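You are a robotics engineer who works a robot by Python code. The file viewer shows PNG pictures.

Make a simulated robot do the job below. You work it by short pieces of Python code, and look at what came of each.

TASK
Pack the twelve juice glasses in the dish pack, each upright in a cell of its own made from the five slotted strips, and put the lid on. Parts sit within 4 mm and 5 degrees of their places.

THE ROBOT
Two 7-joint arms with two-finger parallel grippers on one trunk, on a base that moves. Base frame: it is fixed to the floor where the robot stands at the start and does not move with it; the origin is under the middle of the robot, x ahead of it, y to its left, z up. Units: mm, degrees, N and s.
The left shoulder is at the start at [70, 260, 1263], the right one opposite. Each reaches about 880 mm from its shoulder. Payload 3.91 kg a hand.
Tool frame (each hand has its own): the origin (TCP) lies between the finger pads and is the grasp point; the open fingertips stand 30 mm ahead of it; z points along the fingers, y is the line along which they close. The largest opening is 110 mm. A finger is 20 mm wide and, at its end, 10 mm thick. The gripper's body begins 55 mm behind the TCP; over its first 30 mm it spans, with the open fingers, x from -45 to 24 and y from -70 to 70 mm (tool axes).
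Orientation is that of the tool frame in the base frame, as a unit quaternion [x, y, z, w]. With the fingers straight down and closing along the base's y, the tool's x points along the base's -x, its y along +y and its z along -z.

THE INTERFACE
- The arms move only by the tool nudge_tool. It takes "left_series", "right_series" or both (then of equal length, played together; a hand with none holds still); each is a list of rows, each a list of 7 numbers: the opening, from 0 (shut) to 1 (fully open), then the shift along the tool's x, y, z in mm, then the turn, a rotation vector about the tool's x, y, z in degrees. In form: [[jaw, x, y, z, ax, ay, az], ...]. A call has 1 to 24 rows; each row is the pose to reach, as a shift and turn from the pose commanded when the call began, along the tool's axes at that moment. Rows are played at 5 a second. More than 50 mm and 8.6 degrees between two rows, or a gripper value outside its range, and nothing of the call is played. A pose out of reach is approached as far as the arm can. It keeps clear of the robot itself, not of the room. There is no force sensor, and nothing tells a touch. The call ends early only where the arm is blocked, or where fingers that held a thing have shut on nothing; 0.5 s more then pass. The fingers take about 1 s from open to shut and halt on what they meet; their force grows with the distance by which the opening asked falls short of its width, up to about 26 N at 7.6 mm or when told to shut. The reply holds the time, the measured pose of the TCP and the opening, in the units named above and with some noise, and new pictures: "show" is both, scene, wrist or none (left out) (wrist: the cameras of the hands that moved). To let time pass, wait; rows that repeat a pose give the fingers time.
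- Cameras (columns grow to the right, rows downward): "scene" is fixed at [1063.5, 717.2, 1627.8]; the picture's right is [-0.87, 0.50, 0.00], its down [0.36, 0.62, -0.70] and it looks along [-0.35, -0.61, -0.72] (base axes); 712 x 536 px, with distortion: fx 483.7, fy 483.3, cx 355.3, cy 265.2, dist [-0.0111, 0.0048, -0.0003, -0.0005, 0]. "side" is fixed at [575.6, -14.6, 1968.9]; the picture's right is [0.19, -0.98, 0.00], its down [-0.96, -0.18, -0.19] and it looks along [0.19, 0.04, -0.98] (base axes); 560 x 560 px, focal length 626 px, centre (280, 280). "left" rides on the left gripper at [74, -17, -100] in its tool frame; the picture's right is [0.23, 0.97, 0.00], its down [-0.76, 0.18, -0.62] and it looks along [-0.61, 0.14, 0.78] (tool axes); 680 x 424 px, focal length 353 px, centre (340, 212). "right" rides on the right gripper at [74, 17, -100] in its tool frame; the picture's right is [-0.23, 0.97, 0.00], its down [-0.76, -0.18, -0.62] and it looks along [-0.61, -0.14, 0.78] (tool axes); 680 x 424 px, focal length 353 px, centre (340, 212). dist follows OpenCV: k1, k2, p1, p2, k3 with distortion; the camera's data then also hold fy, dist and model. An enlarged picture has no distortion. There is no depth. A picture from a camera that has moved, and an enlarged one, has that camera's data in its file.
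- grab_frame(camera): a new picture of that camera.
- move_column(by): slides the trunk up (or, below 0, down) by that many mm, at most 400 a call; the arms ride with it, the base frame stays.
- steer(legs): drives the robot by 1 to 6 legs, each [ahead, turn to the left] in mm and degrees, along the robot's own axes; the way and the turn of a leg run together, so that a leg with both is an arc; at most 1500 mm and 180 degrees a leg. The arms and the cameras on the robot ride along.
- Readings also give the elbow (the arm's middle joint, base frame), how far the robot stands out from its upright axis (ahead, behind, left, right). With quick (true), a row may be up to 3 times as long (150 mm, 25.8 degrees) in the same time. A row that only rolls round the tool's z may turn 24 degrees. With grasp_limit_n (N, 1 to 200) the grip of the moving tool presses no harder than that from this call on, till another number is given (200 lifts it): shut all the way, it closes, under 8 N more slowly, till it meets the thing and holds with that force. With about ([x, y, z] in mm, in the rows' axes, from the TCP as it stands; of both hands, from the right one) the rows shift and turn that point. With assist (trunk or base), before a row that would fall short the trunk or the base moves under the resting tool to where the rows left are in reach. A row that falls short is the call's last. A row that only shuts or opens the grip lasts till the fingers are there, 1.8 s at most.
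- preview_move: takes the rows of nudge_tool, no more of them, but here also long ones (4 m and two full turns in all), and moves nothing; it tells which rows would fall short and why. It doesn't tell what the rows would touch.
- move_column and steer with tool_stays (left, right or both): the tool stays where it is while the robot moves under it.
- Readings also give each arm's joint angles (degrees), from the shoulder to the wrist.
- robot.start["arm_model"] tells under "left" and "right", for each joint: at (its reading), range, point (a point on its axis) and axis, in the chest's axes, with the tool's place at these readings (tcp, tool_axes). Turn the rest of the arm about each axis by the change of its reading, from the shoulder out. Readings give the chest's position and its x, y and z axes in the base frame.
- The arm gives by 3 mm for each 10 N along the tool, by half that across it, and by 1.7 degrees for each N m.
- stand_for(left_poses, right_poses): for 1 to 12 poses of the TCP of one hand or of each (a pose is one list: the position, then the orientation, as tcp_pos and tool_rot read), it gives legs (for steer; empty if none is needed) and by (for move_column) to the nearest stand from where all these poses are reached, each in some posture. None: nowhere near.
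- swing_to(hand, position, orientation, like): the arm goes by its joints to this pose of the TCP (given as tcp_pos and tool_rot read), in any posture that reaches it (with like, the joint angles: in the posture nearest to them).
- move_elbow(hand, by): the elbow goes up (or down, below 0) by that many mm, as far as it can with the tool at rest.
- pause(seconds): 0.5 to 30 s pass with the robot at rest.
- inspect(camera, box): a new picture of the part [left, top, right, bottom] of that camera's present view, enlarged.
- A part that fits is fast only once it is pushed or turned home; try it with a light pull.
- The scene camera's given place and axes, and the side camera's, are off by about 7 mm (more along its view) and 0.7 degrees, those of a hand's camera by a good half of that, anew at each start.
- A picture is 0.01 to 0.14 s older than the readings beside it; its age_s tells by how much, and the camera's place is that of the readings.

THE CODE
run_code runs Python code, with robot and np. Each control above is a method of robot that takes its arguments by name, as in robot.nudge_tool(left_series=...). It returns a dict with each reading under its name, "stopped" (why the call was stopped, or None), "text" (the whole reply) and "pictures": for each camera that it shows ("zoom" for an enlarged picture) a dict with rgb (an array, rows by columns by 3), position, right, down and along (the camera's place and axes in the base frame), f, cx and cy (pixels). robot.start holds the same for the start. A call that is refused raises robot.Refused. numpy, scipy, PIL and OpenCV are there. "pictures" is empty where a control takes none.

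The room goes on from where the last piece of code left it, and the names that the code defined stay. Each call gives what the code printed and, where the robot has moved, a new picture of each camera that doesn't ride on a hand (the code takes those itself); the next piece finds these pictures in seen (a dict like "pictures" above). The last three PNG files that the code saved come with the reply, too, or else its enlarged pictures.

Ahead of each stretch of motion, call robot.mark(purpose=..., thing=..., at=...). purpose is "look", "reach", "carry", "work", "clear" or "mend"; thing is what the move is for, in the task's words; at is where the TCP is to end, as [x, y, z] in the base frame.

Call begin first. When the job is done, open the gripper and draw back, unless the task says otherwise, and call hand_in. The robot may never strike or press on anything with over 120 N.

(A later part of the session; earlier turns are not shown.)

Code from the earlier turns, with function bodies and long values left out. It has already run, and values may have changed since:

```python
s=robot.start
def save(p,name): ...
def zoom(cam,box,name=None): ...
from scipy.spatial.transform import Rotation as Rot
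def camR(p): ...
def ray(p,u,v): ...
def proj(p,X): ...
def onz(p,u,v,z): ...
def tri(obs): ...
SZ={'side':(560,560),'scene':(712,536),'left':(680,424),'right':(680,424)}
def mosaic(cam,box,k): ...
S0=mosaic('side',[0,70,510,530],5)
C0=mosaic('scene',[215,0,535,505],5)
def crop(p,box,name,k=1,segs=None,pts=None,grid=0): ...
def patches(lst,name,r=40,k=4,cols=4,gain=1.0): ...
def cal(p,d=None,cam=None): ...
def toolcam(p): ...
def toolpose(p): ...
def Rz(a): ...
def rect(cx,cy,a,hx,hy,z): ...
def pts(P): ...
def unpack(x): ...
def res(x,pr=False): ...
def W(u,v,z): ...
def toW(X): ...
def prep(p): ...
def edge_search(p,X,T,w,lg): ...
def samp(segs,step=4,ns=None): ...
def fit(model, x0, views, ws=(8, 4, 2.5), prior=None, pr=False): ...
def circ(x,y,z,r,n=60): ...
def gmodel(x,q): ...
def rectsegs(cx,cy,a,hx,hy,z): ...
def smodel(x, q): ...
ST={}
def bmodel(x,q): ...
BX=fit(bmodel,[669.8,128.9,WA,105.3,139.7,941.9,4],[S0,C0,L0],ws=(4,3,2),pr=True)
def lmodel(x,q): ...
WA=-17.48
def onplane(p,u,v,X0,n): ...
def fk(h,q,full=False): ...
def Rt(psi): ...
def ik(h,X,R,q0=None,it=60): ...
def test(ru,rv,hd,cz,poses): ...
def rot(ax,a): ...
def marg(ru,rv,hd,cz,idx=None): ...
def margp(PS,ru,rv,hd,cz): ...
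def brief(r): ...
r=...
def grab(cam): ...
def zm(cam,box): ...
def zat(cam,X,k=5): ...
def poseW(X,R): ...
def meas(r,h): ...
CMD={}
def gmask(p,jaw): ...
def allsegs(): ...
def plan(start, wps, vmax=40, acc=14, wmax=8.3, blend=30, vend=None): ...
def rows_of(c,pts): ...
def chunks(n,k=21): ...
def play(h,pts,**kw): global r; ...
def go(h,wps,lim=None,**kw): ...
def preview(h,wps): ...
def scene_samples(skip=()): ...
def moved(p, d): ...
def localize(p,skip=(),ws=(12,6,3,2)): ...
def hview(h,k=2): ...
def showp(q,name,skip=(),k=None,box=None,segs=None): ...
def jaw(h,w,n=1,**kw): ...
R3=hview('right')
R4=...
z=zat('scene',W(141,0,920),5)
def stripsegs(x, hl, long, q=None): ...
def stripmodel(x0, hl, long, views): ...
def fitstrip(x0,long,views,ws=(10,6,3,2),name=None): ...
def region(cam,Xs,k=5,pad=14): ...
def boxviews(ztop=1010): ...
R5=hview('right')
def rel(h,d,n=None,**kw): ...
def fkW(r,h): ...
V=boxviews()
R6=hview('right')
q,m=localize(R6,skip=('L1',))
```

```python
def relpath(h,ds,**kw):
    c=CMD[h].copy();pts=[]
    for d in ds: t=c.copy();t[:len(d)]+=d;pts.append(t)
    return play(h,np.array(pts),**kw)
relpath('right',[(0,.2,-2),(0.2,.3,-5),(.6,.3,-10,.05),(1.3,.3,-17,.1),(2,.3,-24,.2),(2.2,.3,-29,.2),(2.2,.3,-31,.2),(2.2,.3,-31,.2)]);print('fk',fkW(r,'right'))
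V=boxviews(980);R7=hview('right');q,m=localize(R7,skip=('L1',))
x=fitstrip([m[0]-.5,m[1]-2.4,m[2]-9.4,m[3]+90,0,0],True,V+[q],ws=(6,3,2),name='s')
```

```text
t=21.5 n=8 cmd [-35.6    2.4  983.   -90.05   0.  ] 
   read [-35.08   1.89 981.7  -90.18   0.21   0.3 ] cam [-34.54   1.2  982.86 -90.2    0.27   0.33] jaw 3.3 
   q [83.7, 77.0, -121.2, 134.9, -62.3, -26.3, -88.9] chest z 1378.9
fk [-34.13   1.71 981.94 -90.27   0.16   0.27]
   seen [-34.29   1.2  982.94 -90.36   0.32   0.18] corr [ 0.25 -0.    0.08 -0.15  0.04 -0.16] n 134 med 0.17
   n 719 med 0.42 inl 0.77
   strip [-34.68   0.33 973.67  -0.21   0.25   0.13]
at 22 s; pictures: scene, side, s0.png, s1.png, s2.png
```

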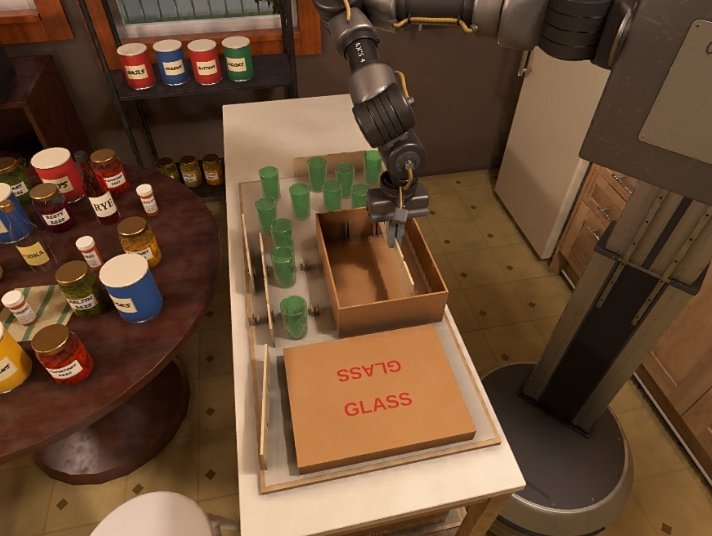

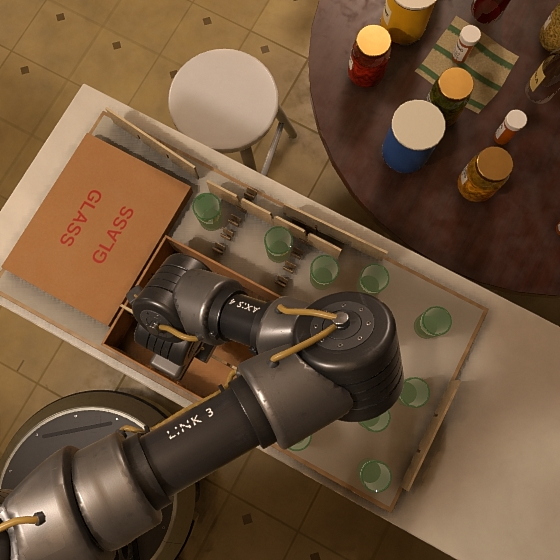

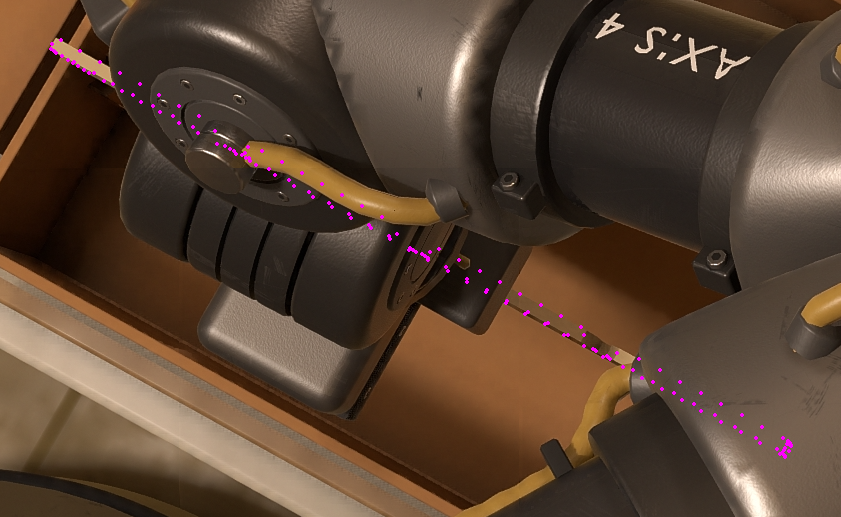

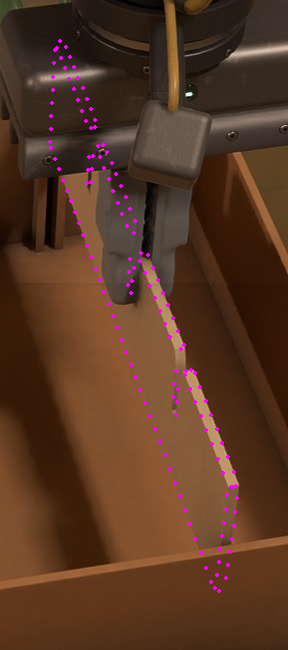

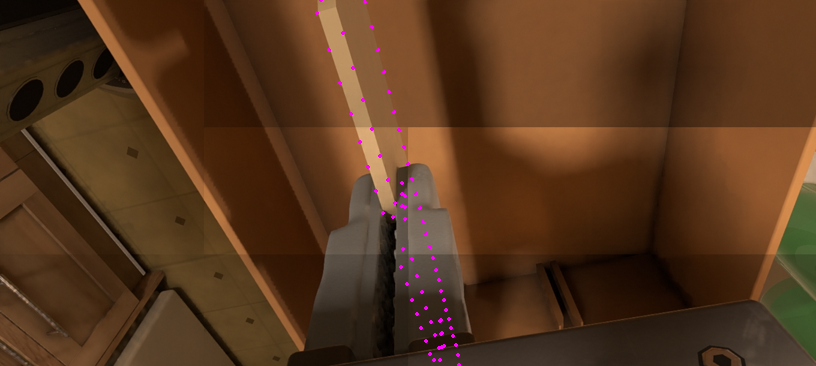

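```python
relpath('right',[(.6,-.2,-2,.2),(.7,-.3,-6,.2),(.7,-.3,-12,.2),(.7,-.3,-20,.2),(.7,-.3,-29,.2),(.7,-.3,-38,.2),(.7,-.3,-47,.2),(.7,-.3,-54,.2),(.7,-.3,-58.5,.2),(.7,-.3,-60.5,.2)]);print('fk',fkW(r,'right'))
V=boxviews(950);R8=hview('right')
print('box',fit(bmodel,BX,V,ws=(4,3,2),pr=True)-BX)
x=fitstrip([-34,0,914,0,0,0],True,V,ws=(6,3,2),name='s');save(R8,'s2.png')
```

```text
t=23.8 n=10 cmd [-34.9    2.1  922.5  -89.85   0.  ] 
   read [-35.12  -0.01 923.7  -89.93   0.12   0.23] cam [-34.44   3.06 922.78 -89.75   0.15   0.21] jaw 3.3 
   q [73.1, 72.8, -122.5, 126.3, -49.8, -30.6, -97.6] chest z 1379.0
fk [-35.08   1.92 922.68 -89.7    0.2    0.19]
   n 700 med 0.15 inl 0.92
box [-0.8   0.43  0.06  0.03 -0.12 -0.15 -0.03]
   n 578 med 0.42 inl 0.75
   strip [-34.89   0.92 915.47   0.2   -0.06  -0.42]
at 24 s; pictures: scene, side, s0.png, s1.png, s2.png
```

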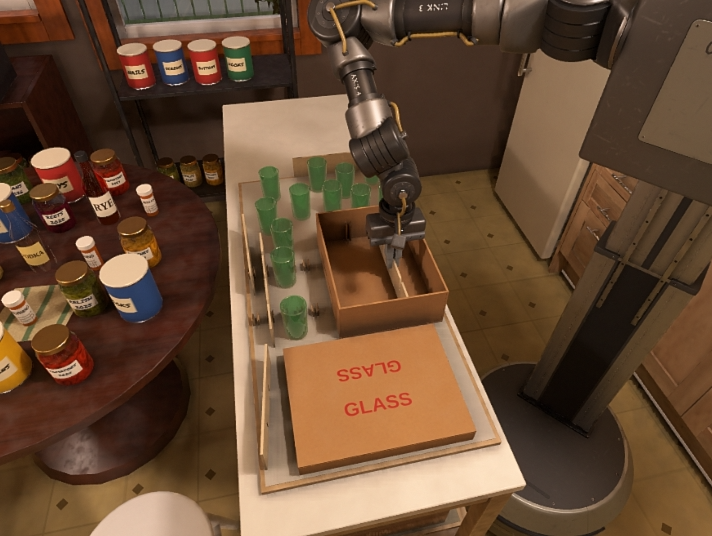

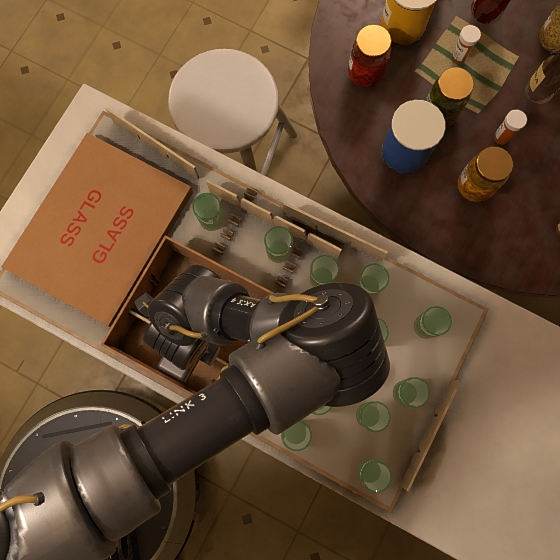

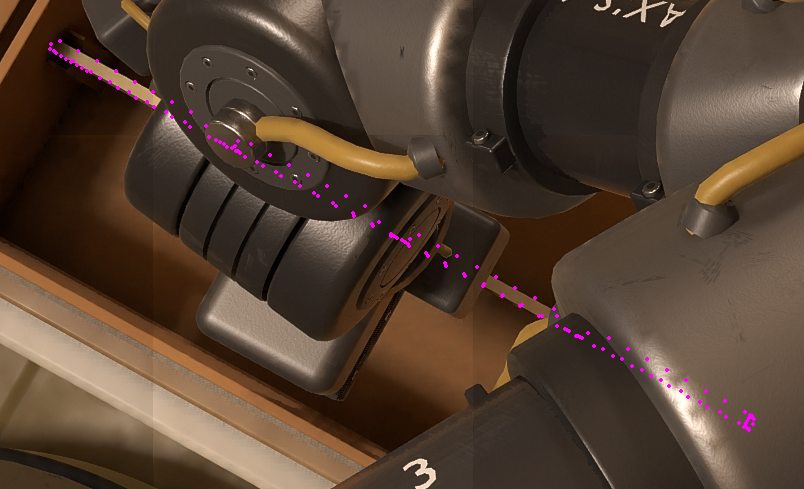

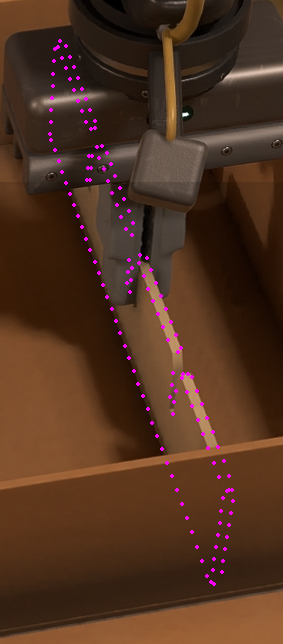

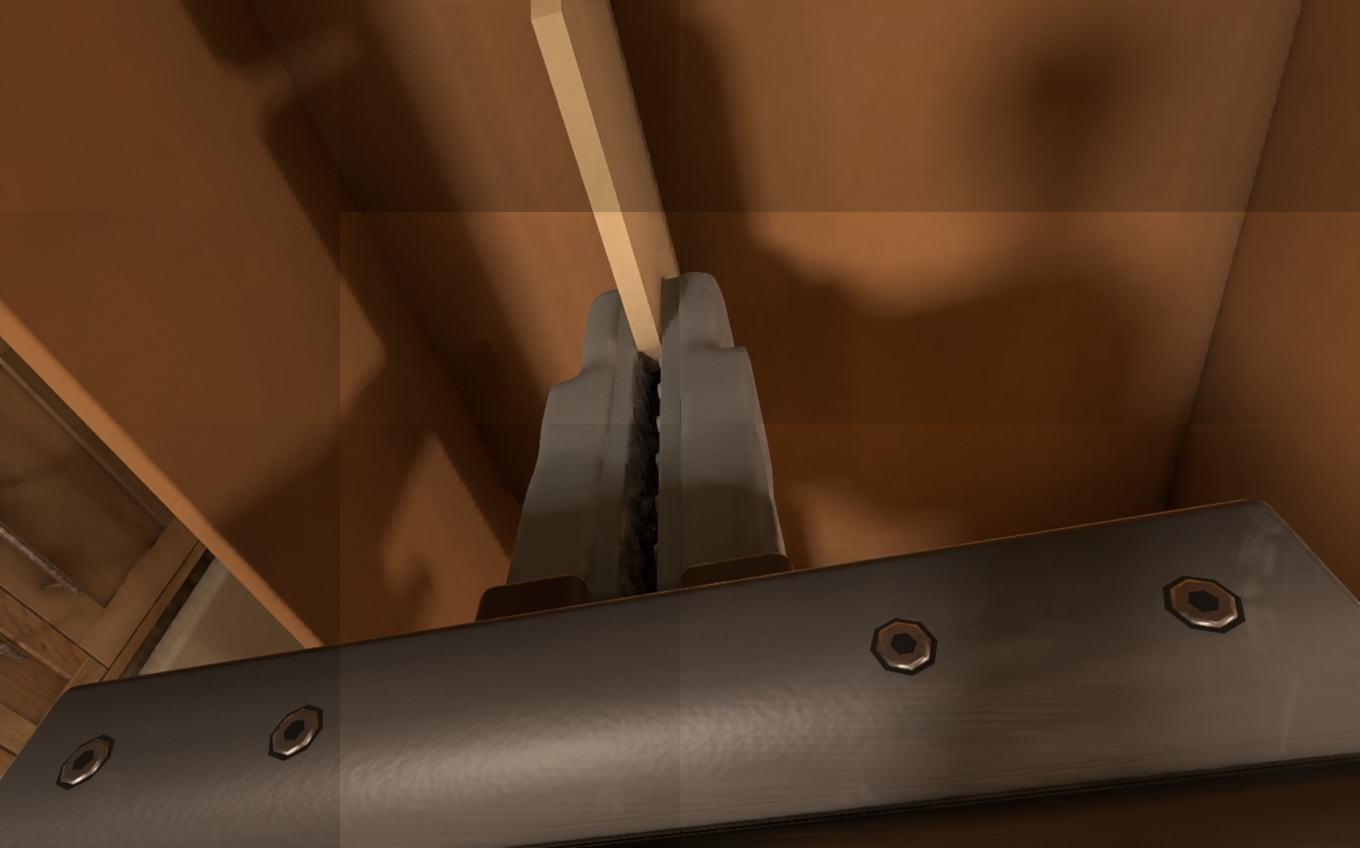

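```python
patches([(R4,545,40),(R5,545,40),(R8,545,40),(R4,645,340),(R5,645,340),(R8,645,340)],'a.png',r=45,k=4,cols=3)
z=zat('scene',W(-34,50,905),6)
R_,o_,pr_,t_=stripsegs([-34.9,0.3,914,0.1,0,0],134.75,True)
uv=proj(cal(z),W(-34,50,900))[0]
crop(cal(z),[uv[0]-120,uv[1]-150,uv[0]+120,uv[1]+120],'b.png',4,pts=[o_+R_@[sx,a,b] for a,b in pr_ for sx in(-2,2)]+[o_+R_@[2,a,-59.4] for a in range(-60,60,10)])
```

```text
at 24 s; pictures: a.png, b.png
```

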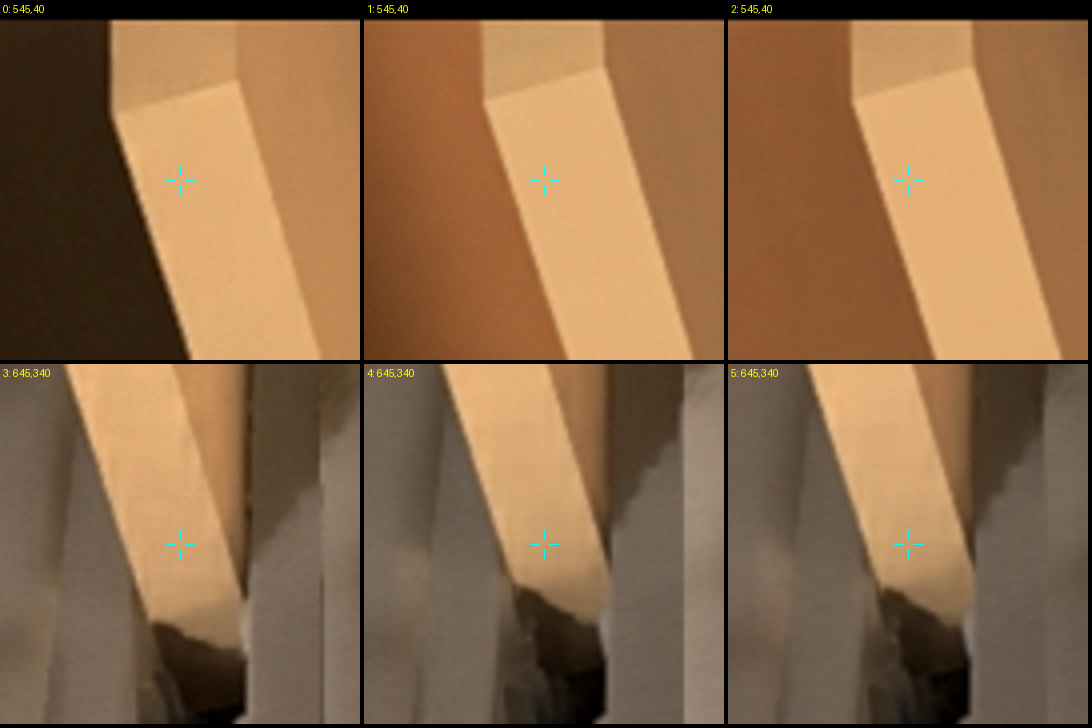

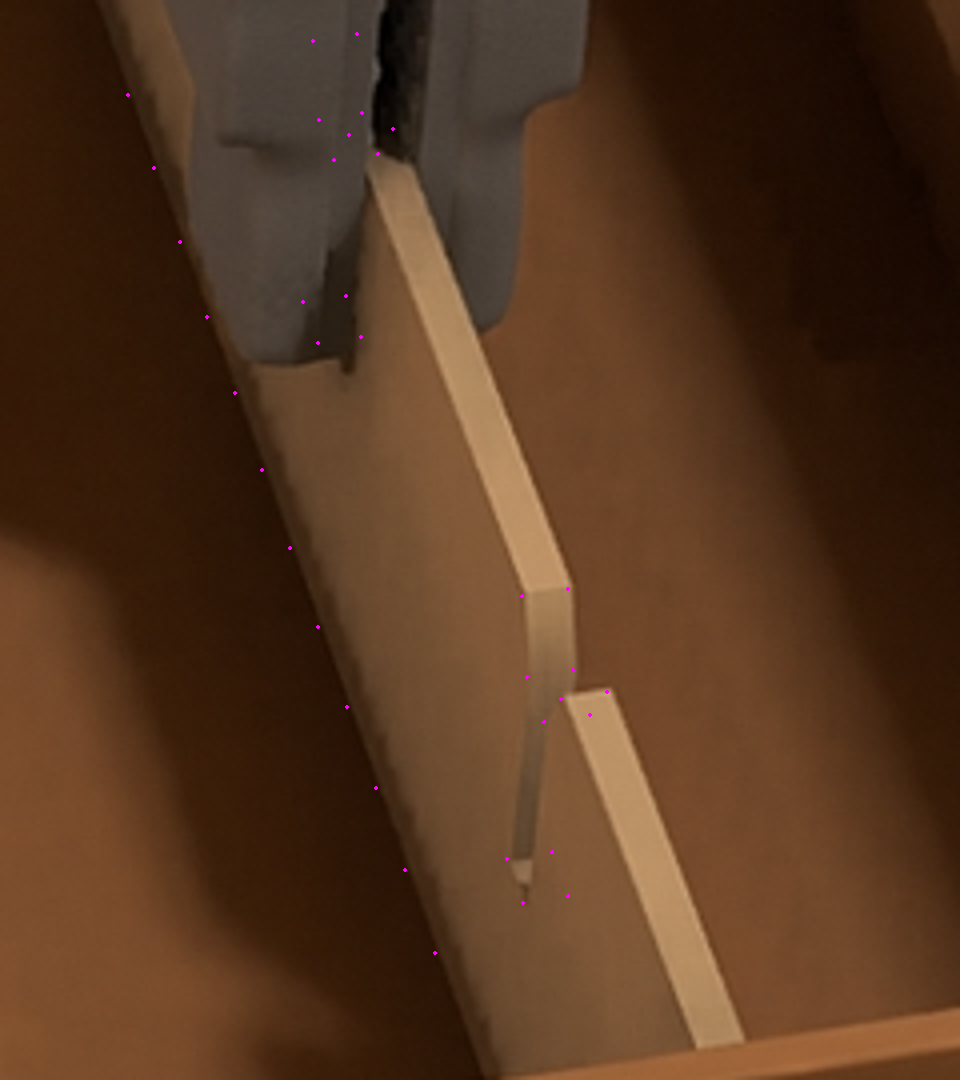

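```python
def mark(p,t,u,v,z): robot.mark(purpose=p,thing=t,at=W(u,v,z).round(0).tolist())
mark('clear','first long slotted strip',-35,2,990)
jaw('right',19)
mark('reach','second long slotted strip',231.6,4,914)
pts=plan(CMD['right'],[(-35,2,995,-90,19),(231.5,4,995,-90,19),(231.5,4,945,-90,19,22),(231.5,4,914,-90,19,11)],blend=25)
play('right',pts);print('fk',fkW(r,'right'))
V=boxviews(950);BX=fit(bmodel,BX,V,ws=(4,3,2),pr=True);print('box',toW([BX[0],BX[1],BX[5]]),BX[2]-WA,BX)
x=fitstrip([-35,0,914,0,0,0],True,V,ws=(6,3,2),name='s')
R9=hview('right');q,m=localize(R9,skip=('L1',));showp(q,'a.png',skip=('L1',))
```

```text
t=24.8 n=1 cmd [-34.9    2.1  922.5  -89.85  19.  ] 
   read [-35.59   0.16 923.2  -89.77   0.12   0.23] cam [-34.95   3.27 922.35 -89.69   0.22   0.25] jaw 19.4 
   q [72.9, 72.8, -122.5, 126.2, -49.6, -30.6, -97.7] chest z 1378.9
t=28.2 n=15 cmd [231.5   4.  914.  -90.   19. ] 
   read [231.38   4.03 913.8  -89.93   0.09   0.07] cam [232.92   3.96 914.34 -89.74   0.05   0.21] jaw 19.4 
   q [77.2, 59.3, -116.6, 66.7, -52.5, 8.0, -129.3] chest z 1377.7
fk [231.2    3.83 913.76 -89.82   0.1    0.16]
   n 754 med 0.14 inl 0.95
box [ -0.88   0.08 941.79] 0.06977302698397736 [668.98 129.4  -17.41 105.81 139.72 941.79   3.83]
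   n 735 med 0.32 inl 0.89
   strip [-35.46   0.15 914.23   0.07  -0.19   0.15]
   seen [231.59   3.97 914.34 -89.94   0.12   0.3 ] corr [-1.33  0.01 -0.    0.08  0.07 -0.21] n 61 med 0.2
at 28 s; pictures: scene, side, s0.png, s1.png, a.png
```

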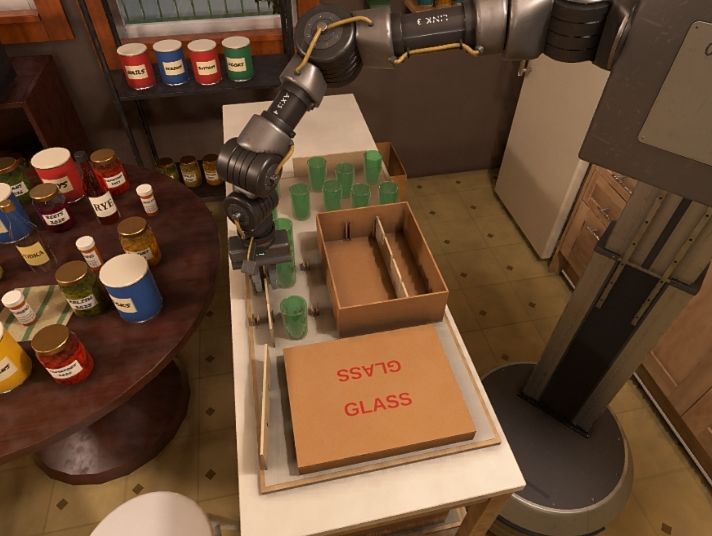

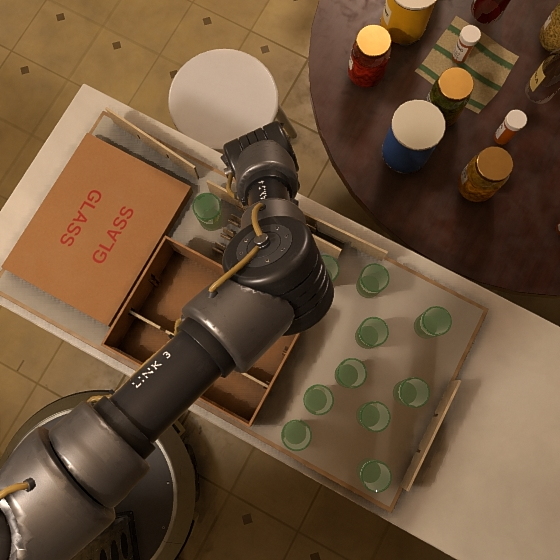

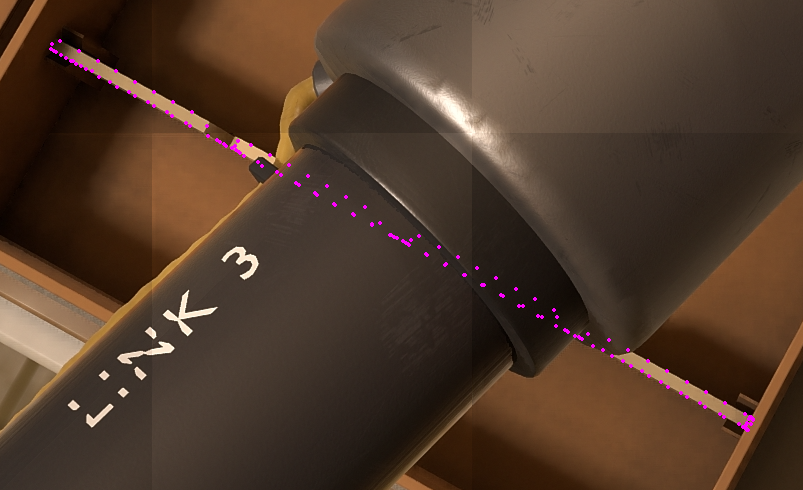

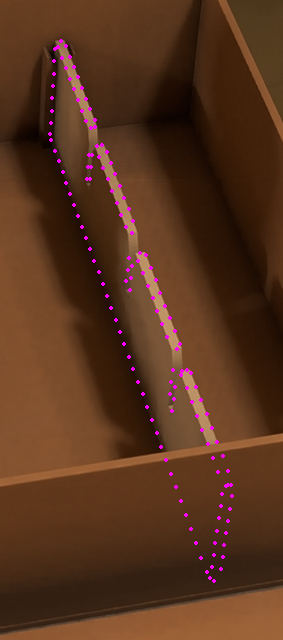

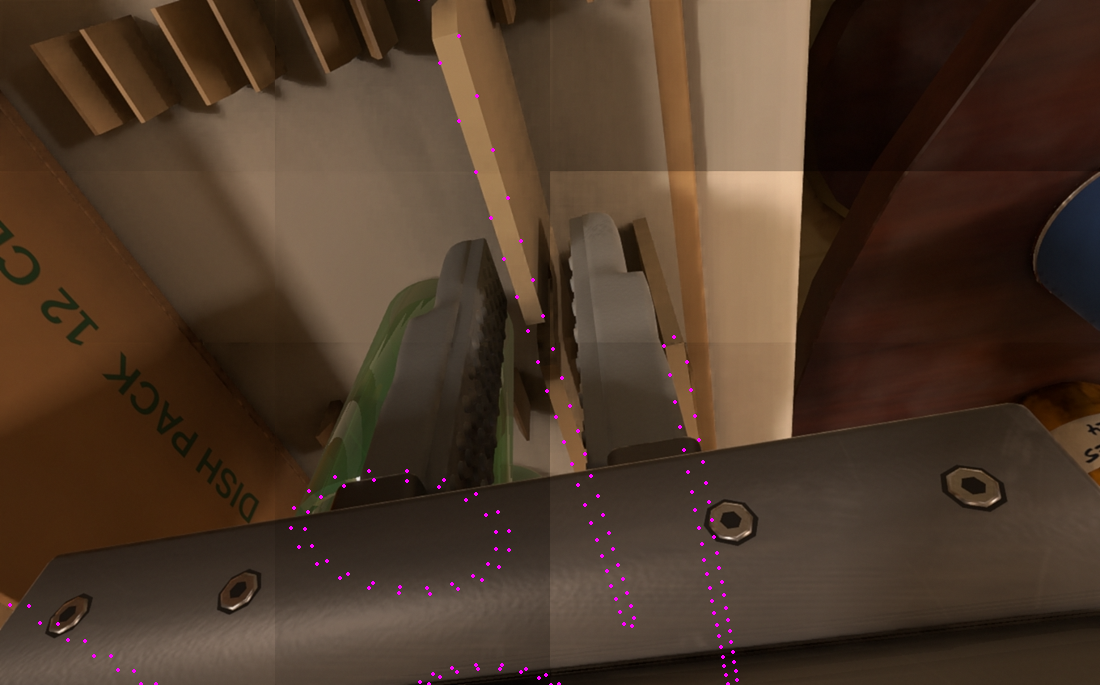

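```python
def setST(n,x,hl): c=W(x[0],x[1],0);ST[n]=np.array([c[0],c[1],WA+x[3],2.05,hl,x[2]])
setST('L1',x,134.75)
jaw('right',0)
mark('carry','second long slotted strip',33,4,920)
def hold(pts,n=1): return np.vstack([pts]+[pts[-1:]]*n)
pts=plan(CMD['right'],[(231.5,4,945,-90,0,14),(231.5,4,1035,-90,0),(32.5,3.6,1035,-89.85,0),(32.5,3.6,1012,-89.85,0,8)],blend=20)
play('right',hold(pts));print('fk',fkW(r,'right'))
V=boxviews();R5=hview('right');q,m=localize(R5,skip=('L2',))
x=fitstrip([m[0]-.5,m[1]-4,m[2]-6,m[3]+90,0,0],True,V+[q],name='s')
```

```text
t=28.8 n=1 cmd [231.5   4.  914.  -90.    0. ] 
   read [231.66   4.12 913.7  -89.93   0.12   0.23] cam [233.28   4.01 914.29 -89.75   0.02   0.25] jaw 3.6 
   q [77.1, 59.3, -116.6, 66.6, -52.4, 8.0, -129.3] chest z 1377.7
t=31.8 n=14 cmd [  32.5     3.6  1012.    -89.85    0.  ] 
   read [  32.48    0.73 1011.8   -89.93    0.09    0.07] cam [  33.01    2.02 1012.47  -89.77    0.19    0.22] jaw 3.4 
   q [92.3, 79.1, -118.2, 126.2, -68.2, -14.5, -96.8] chest z 1378.2
fk [  31.54    2.3  1011.71  -89.83    0.1     0.15]
   seen [  32.29    3.06 1012.09  -89.94    0.11    0.05] corr [-0.72  1.04 -0.38 -0.17 -0.07 -0.17] n 442 med 0.24
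   n 789 med 0.35 inl 0.83
   strip [  32.11   -1.74 1008.78    0.12    0.14    0.15]
at 32 s; pictures: scene, side, s0.png, s1.png, s2.png
```

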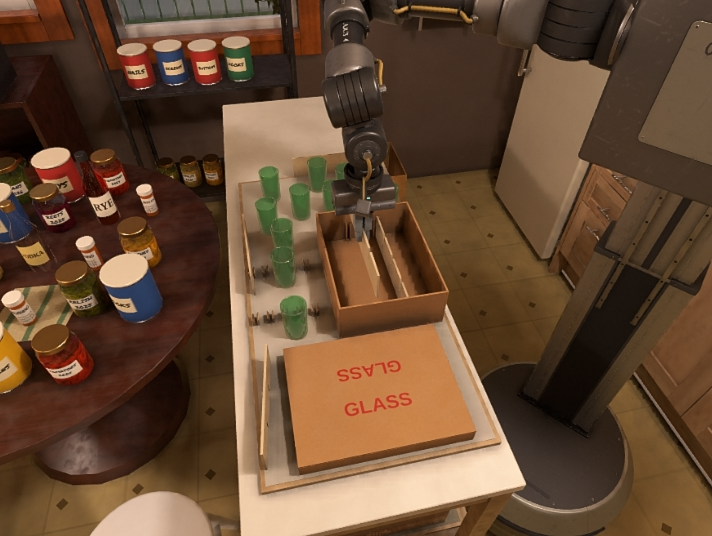

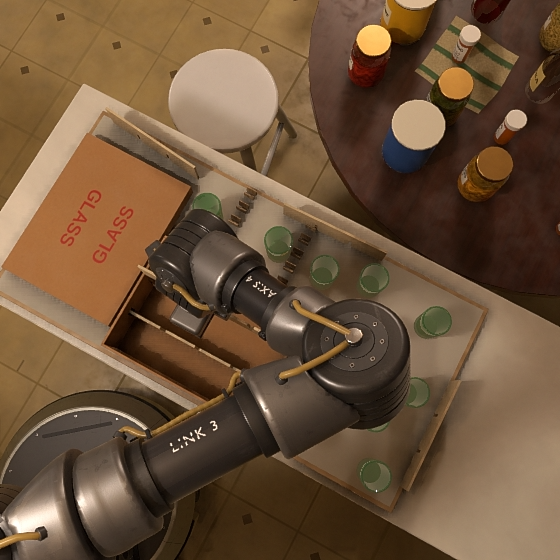

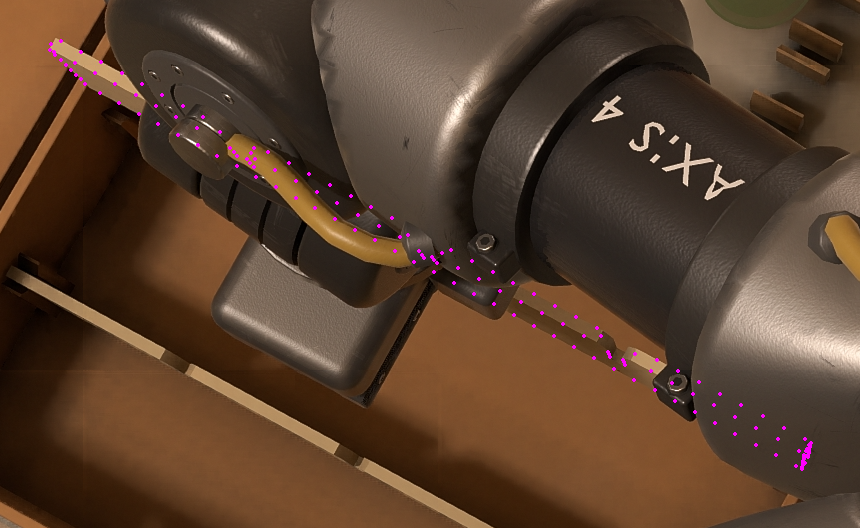

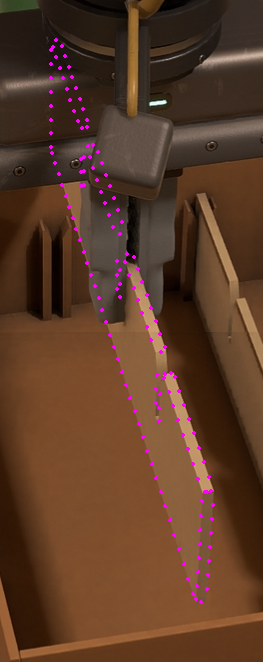

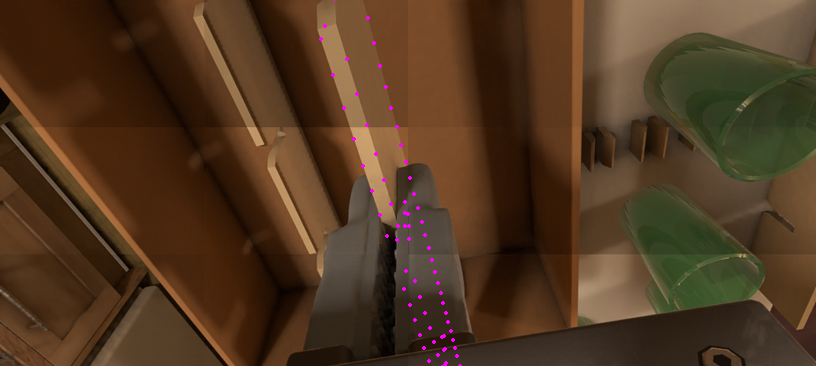

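```python
def endcheck(x,hl,long,views,name='a.png',end=1):
    R_,o_,_,_=stripsegs(x,hl,long);lst=[]
    for p in views:
        for zz in(0,-59.4): lst.append((p,*proj(cal(p),o_+R_@[0,end*hl,zz])[0]))
    patches(lst,name,r=20,k=6)
x=fitstrip([32.1,-1.3,1007.5,.1,0.1,0.1],True,V+[q],ws=(4,3,2));endcheck(x,134.75,True,V)
```

```text
n 788 med 0.35 inl 0.83
   strip [  32.11   -1.74 1008.79    0.12    0.13    0.14]
at 32 s; pictures: a.png
```

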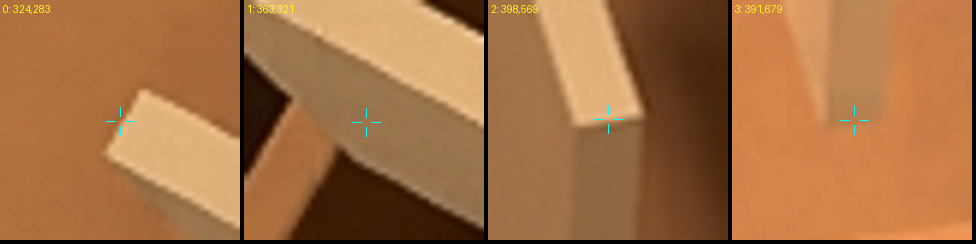

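```python
relpath('right',[(.6,1.0,-2),(1,1.6,-4.5)]);print('fk',fkW(r,'right'))
V=boxviews();R5=hview('right');q,m=localize(R5,skip=('L2',))
x=fitstrip(x+[1,1.6,-4.5,0,0,0],True,V+[q],ws=(6,3,2));endcheck(x,134.75,True,V)
```

```text
t=32.6 n=2 cmd [  33.5     5.2  1007.5   -89.85    0.  ] 
   read [  32.46    4.81 1008.    -89.93    0.12    0.23] cam [  32.98    4.11 1008.73  -89.7     0.06    0.23] jaw 3.4 
   q [91.7, 78.6, -118.3, 125.6, -67.4, -14.8, -97.0] chest z 1378.1
fk [  33.08    4.55 1008.11  -89.87    0.02    0.23]
   seen [  33.04    5.56 1008.13  -89.88    0.12    0.09] corr [ 0.05  1.46 -0.6  -0.14  0.05 -0.19] n 420 med 0.19
   n 788 med 0.34 inl 0.81
   strip [  32.91    0.62 1005.05    0.23    0.1     0.01]
at 33 s; pictures: scene, side, a.png
```

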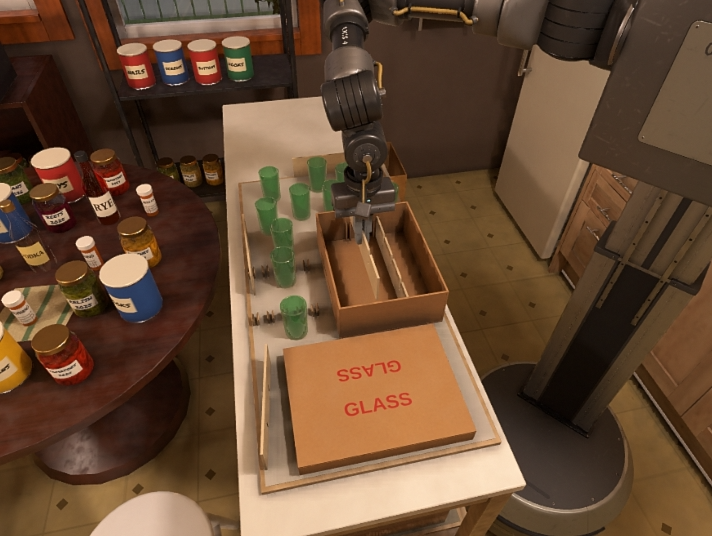

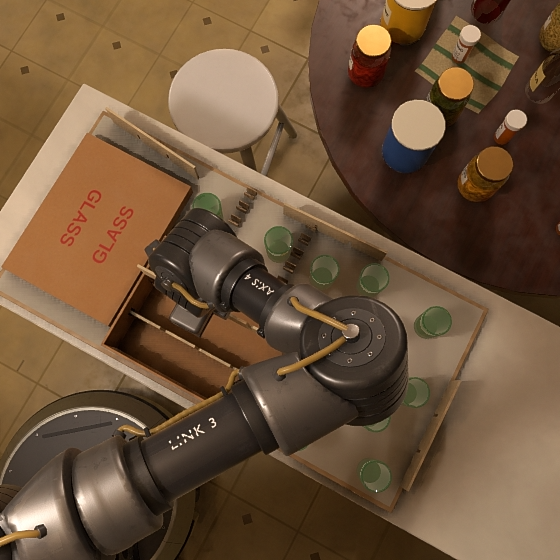

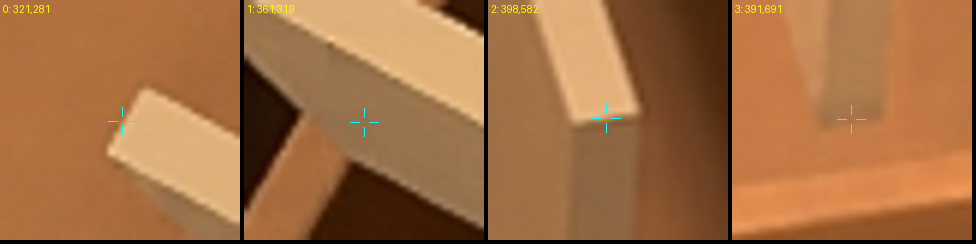

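```python
relpath('right',[(.1,-.3,-2,-.1),(.3,-.3,-5,-.15),(.4,-.3,-9,-.15),(.4,-.3,-13,-.15)])
V=boxviews();R5=hview('right');q,m=localize(R5,skip=('L2',))
x=fitstrip(x+[.4,-.3,-13,-.1,0,0],True,V+[q],ws=(6,3,2));endcheck(x,134.75,True,V)
if abs(x[5])<0.5 and abs(x[0]-33.1)<1.5:
    du=33.4-x[0];dv=0.1-x[1];dy=.07-x[3];D=x[2]-914.2+0.8
    c=CMD['right'];t=c+[du*.7,dv*.5,0,dy*.6,0]
    go('right',[(t[0],t[1],t[2]-14,t[3],0,7),(t[0],t[1],t[2]-32,t[3],0,6),(t[0],t[1],t[2]-D,t[3],0,10)],acc=4,blend=3)
    V=boxviews(950);print('box',fit(bmodel,BX,V,ws=(4,3,2),pr=True)-BX)
    x=fitstrip([33.1,0,914,0,0,0],True,V,ws=(6,3,2),name='s');save(hview('right'),'s2.png')
```

```text
t=33.9 n=4 cmd [ 33.9   4.9 994.5 -90.    0. ] 
   read [ 33.53   4.73 995.9  -89.93   0.09   0.07] cam [ 33.59   4.03 997.05 -89.76   0.14   0.14] jaw 3.4 
   q [89.5, 77.9, -118.9, 124.3, -65.0, -16.0, -98.2] chest z 1378.1
   seen [ 33.     5.36 995.77 -89.89   0.12   0.04] corr [-0.59  1.33 -1.28 -0.1  -0.02 -0.13] n 352 med 0.24
   n 774 med 0.32 inl 0.81
   strip [ 32.85   0.43 992.46   0.21   0.12   0.12]
t=36.6 n=11 cmd [ 34.29   4.73 915.44 -90.08   0.  ] 
   read [ 33.55   4.   916.8  -89.77  -0.07   0.09] cam [ 32.85   4.26 918.43 -89.72   0.03   0.22] jaw 3.4 
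   q [76.5, 72.3, -121.2, 114.4, -49.8, -20.5, -105.3] chest z 1378.2
   n 664 med 0.19 inl 0.92
box [ 0.13  0.06  0.05  0.   -0.05  0.04  0.  ]
   n 622 med 0.44 inl 0.75
   strip [ 32.67  -0.05 914.03   0.09   0.09   0.15]
at 37 s; pictures: scene, side, s0.png, s1.png, s2.png
```

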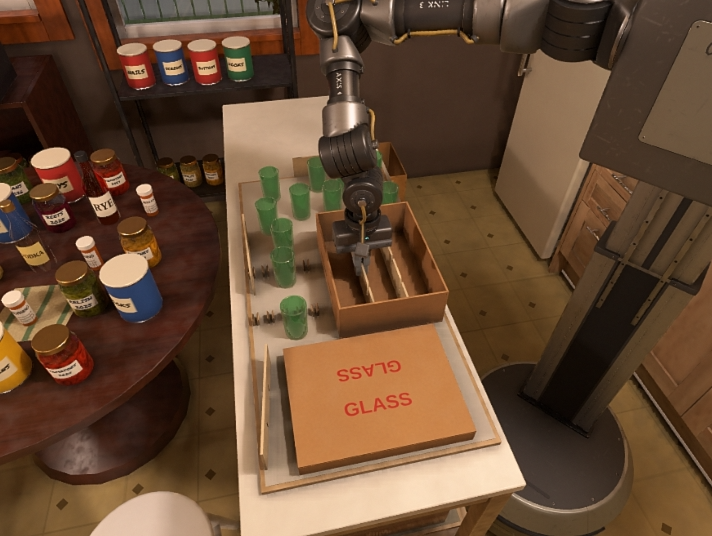

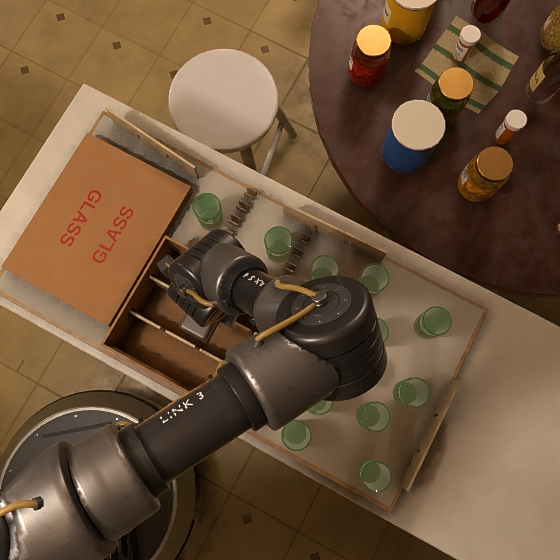

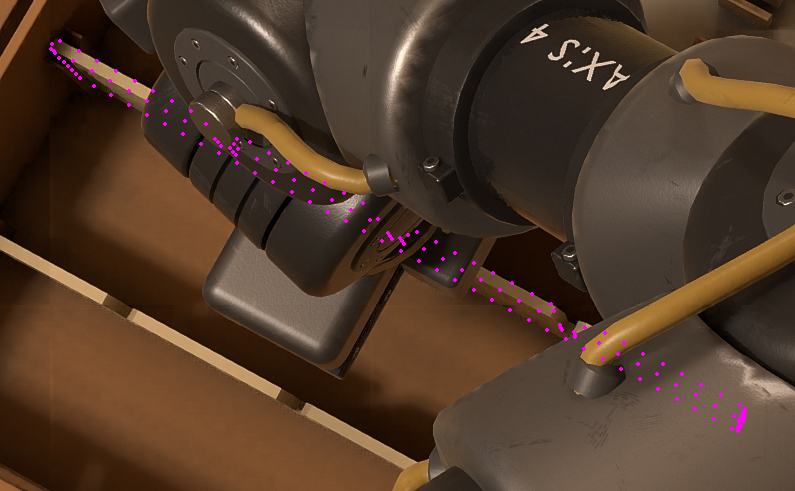

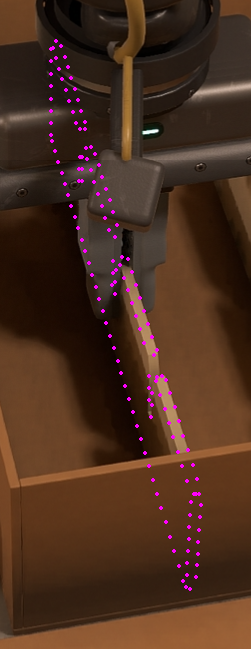

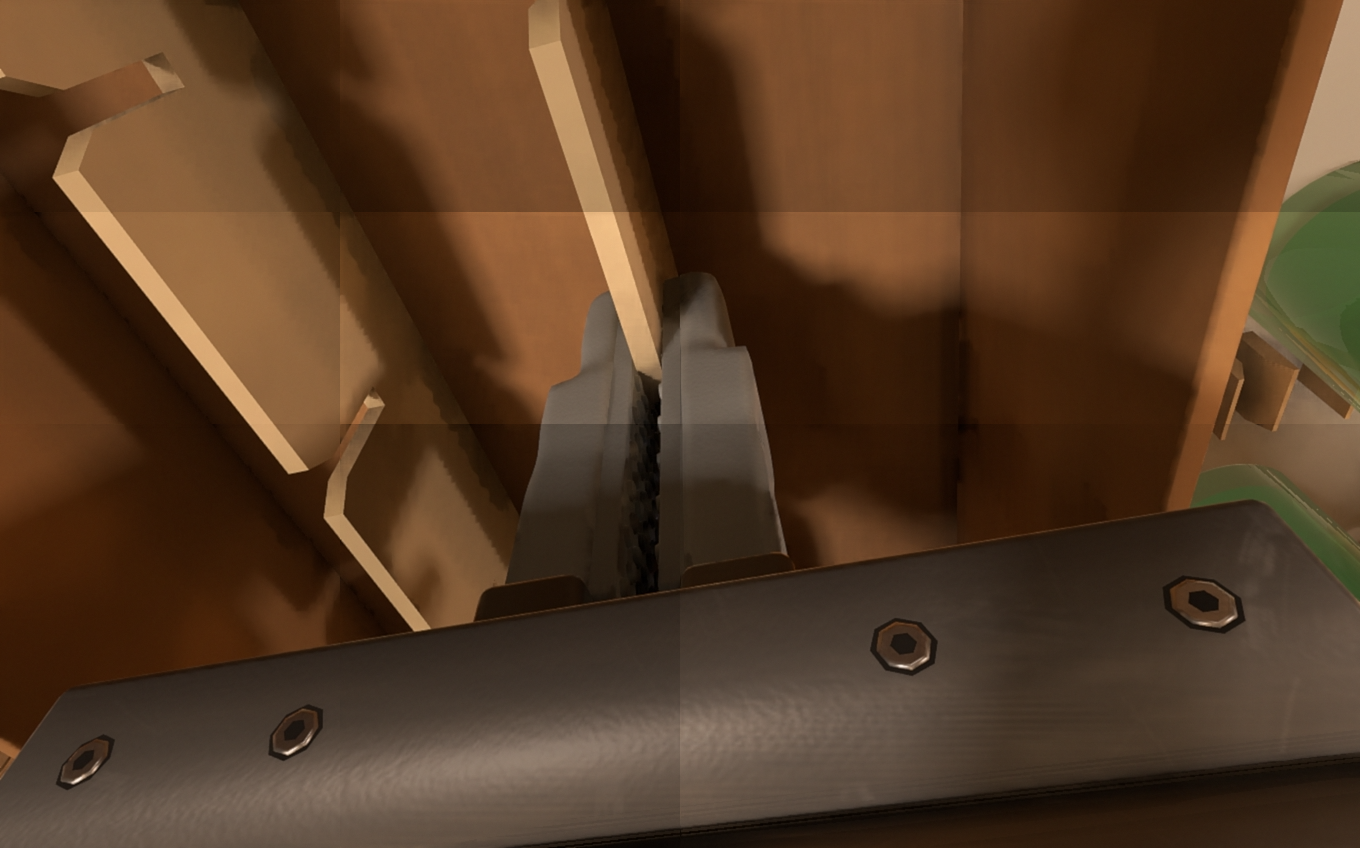

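```python
setST('L2',x,134.75)
SP={}
for n in 'ABC':
    w=toW([ST[n][0],ST[n][1],ST[n][5]]);SP[n]=fitstrip([*w,ST[n][2]-WA,0,0],False,[S0,C0],ws=(4,3,2))
mark('clear','second long slotted strip',34,4,990)
jaw('right',19)
b=SP['B'];mark('reach','first short slotted strip',b[0],b[1],913)
ps=-90.1+b[3]
go('right',[(34,4.5,995,-90,19),(b[0],b[1],995,ps,19),(b[0],b[1],945,ps,19,22),(b[0],b[1],913,ps,19,11)],blend=25)
R9=hview('right');q,m=localize(R9);showp(q,'a.png');print('fk',fkW(r,'right'))
V=boxviews(950);BX=fit(bmodel,BX,V,ws=(4,3,2),pr=True);print('box',toW([BX[0],BX[1],BX[5]]),BX[2]-WA)
for n,u in(('L1',-35.4),('L2',32.7)): SP[n]=fitstrip([u,0,914,0,0,0],True,V,ws=(4,3,2));setST(n,SP[n],134.75)
```

```text
n 707 med 0.17 inl 1.0
   strip [254.7  266.26 910.07  -6.59   0.14   0.04]
   n 667 med 0.23 inl 0.96
   strip [ 263.04 -107.42  909.19    1.84    0.07    0.23]
   n 663 med 0.24 inl 0.97
   strip [  25.98 -413.32  909.58   89.93   -0.24    0.05]
t=37.5 n=1 cmd [ 34.29   4.73 915.44 -90.08  19.  ] 
   read [ 32.59   3.39 914.3  -89.77  -0.07   0.09] cam [ 33.91   3.32 915.79 -89.73  -0.01   0.16] jaw 19.6 
   q [76.2, 72.2, -121.2, 114.2, -49.5, -20.6, -105.4] chest z 1378.1
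t=41.0 n=15 cmd [ 263.04 -107.42  913.    -88.26   19.  ] 
   read [ 262.45 -106.96  912.1   -88.37    0.09    0.07] cam [ 263.47 -107.36  914.15  -88.25    0.13    0.07] jaw 19.6 
   q [74.8, 62.9, -121.4, 51.6, -48.5, 20.1, -144.1] chest z 1376.8
   seen [ 262.07 -108.33  911.67  -88.64    1.86    0.76] corr [-1.4  -0.96 -2.47  0.69  1.73 -0.37] n 94 med 0.23
fk [ 262.2  -107.93  912.7   -88.32    0.16   -0.01]
   n 739 med 0.15 inl 0.96
box [ -0.8    0.15 941.81] 0.09842923451219932
   n 731 med 0.29 inl 0.91
   strip [-35.45   0.14 914.08   0.07  -0.22   0.18]
   n 620 med 0.22 inl 0.93
   strip [ 32.64  -0.15 914.14   0.12  -0.01   0.04]
at 41 s; pictures: scene, side, a.png
```

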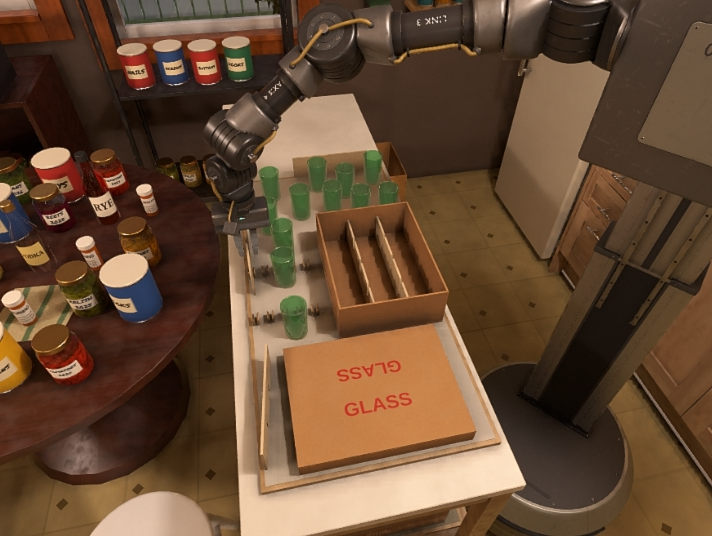

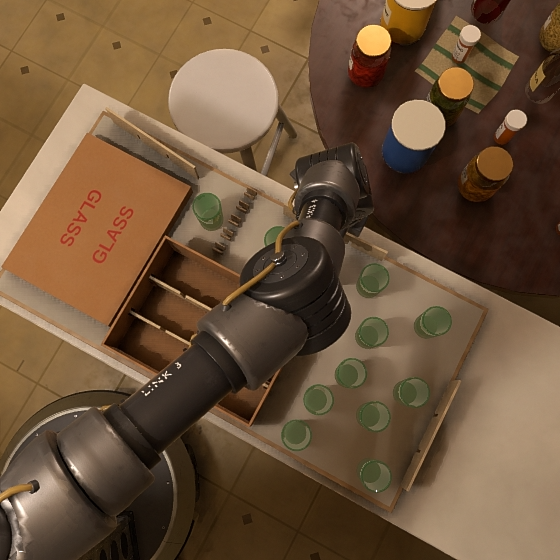

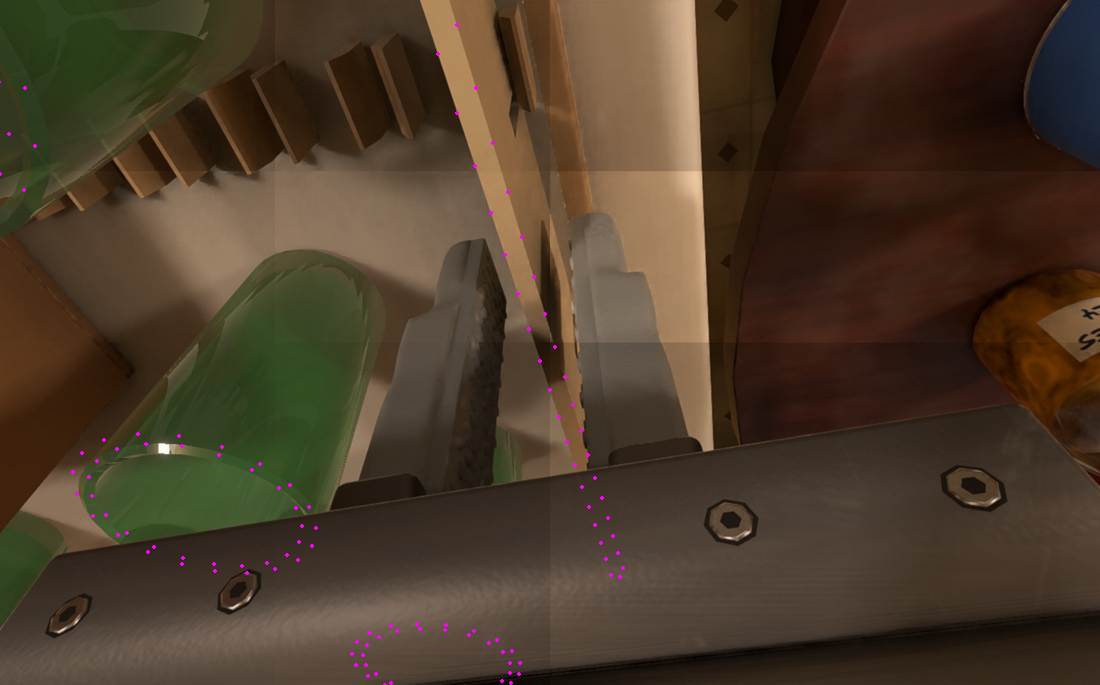

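```python
jaw('right',0)
mark('carry','first short slotted strip',-1,0,917)
c=CMD['right']
pts=plan(c,[(c[0],c[1],945,c[3],0,14),(c[0],c[1],1035,c[3],0),(-1,0,1035,-180.1,0),(-1,0,1012,-180.1,0,8)],blend=20)
play('right',hold(pts));print('fk',fkW(r,'right'))
V=boxviews();R5=hview('right');q,m=localize(R5,skip=('B',))
x=fitstrip([m[0],m[1],m[2]-3.5,m[3]+90,0,0],False,V+[q],name='s')
```

```text
t=41.8 n=1 cmd [ 263.04 -107.42  913.    -88.26    0.  ] 
   read [ 262.89 -107.03  911.8   -88.37    0.09    0.07] cam [ 263.92 -107.33  913.83  -88.28    0.09    0.07] jaw 3.2 
   q [74.8, 62.8, -121.4, 51.5, -48.4, 20.1, -144.1] chest z 1376.8
t=46.0 n=20 cmd [  -1.     0.  1012.  -180.1    0. ] 
   read [  -0.71   -0.39 1012.6   179.76    0.13    0.1 ] cam [  -1.95   -0.67 1014.55  179.88   -0.      0.18] jaw 3.1 
   q [90.5, 80.0, -117.7, 133.2, -69.3, -18.1, -0.7] chest z 1377.3
fk [  -1.61   -1.17 1012.76  179.74    0.08    0.11]
   seen [  -1.02   -0.13 1013.12  179.79    0.22    0.18] corr [ 0.92  0.54 -1.43 -0.    0.23 -0.09] n 633 med 0.26
   n 676 med 0.37 inl 0.81
   strip [  -2.35    0.03 1010.31  269.89    0.19   -0.08]
at 46 s; pictures: scene, side, s0.png, s1.png, s2.png
```

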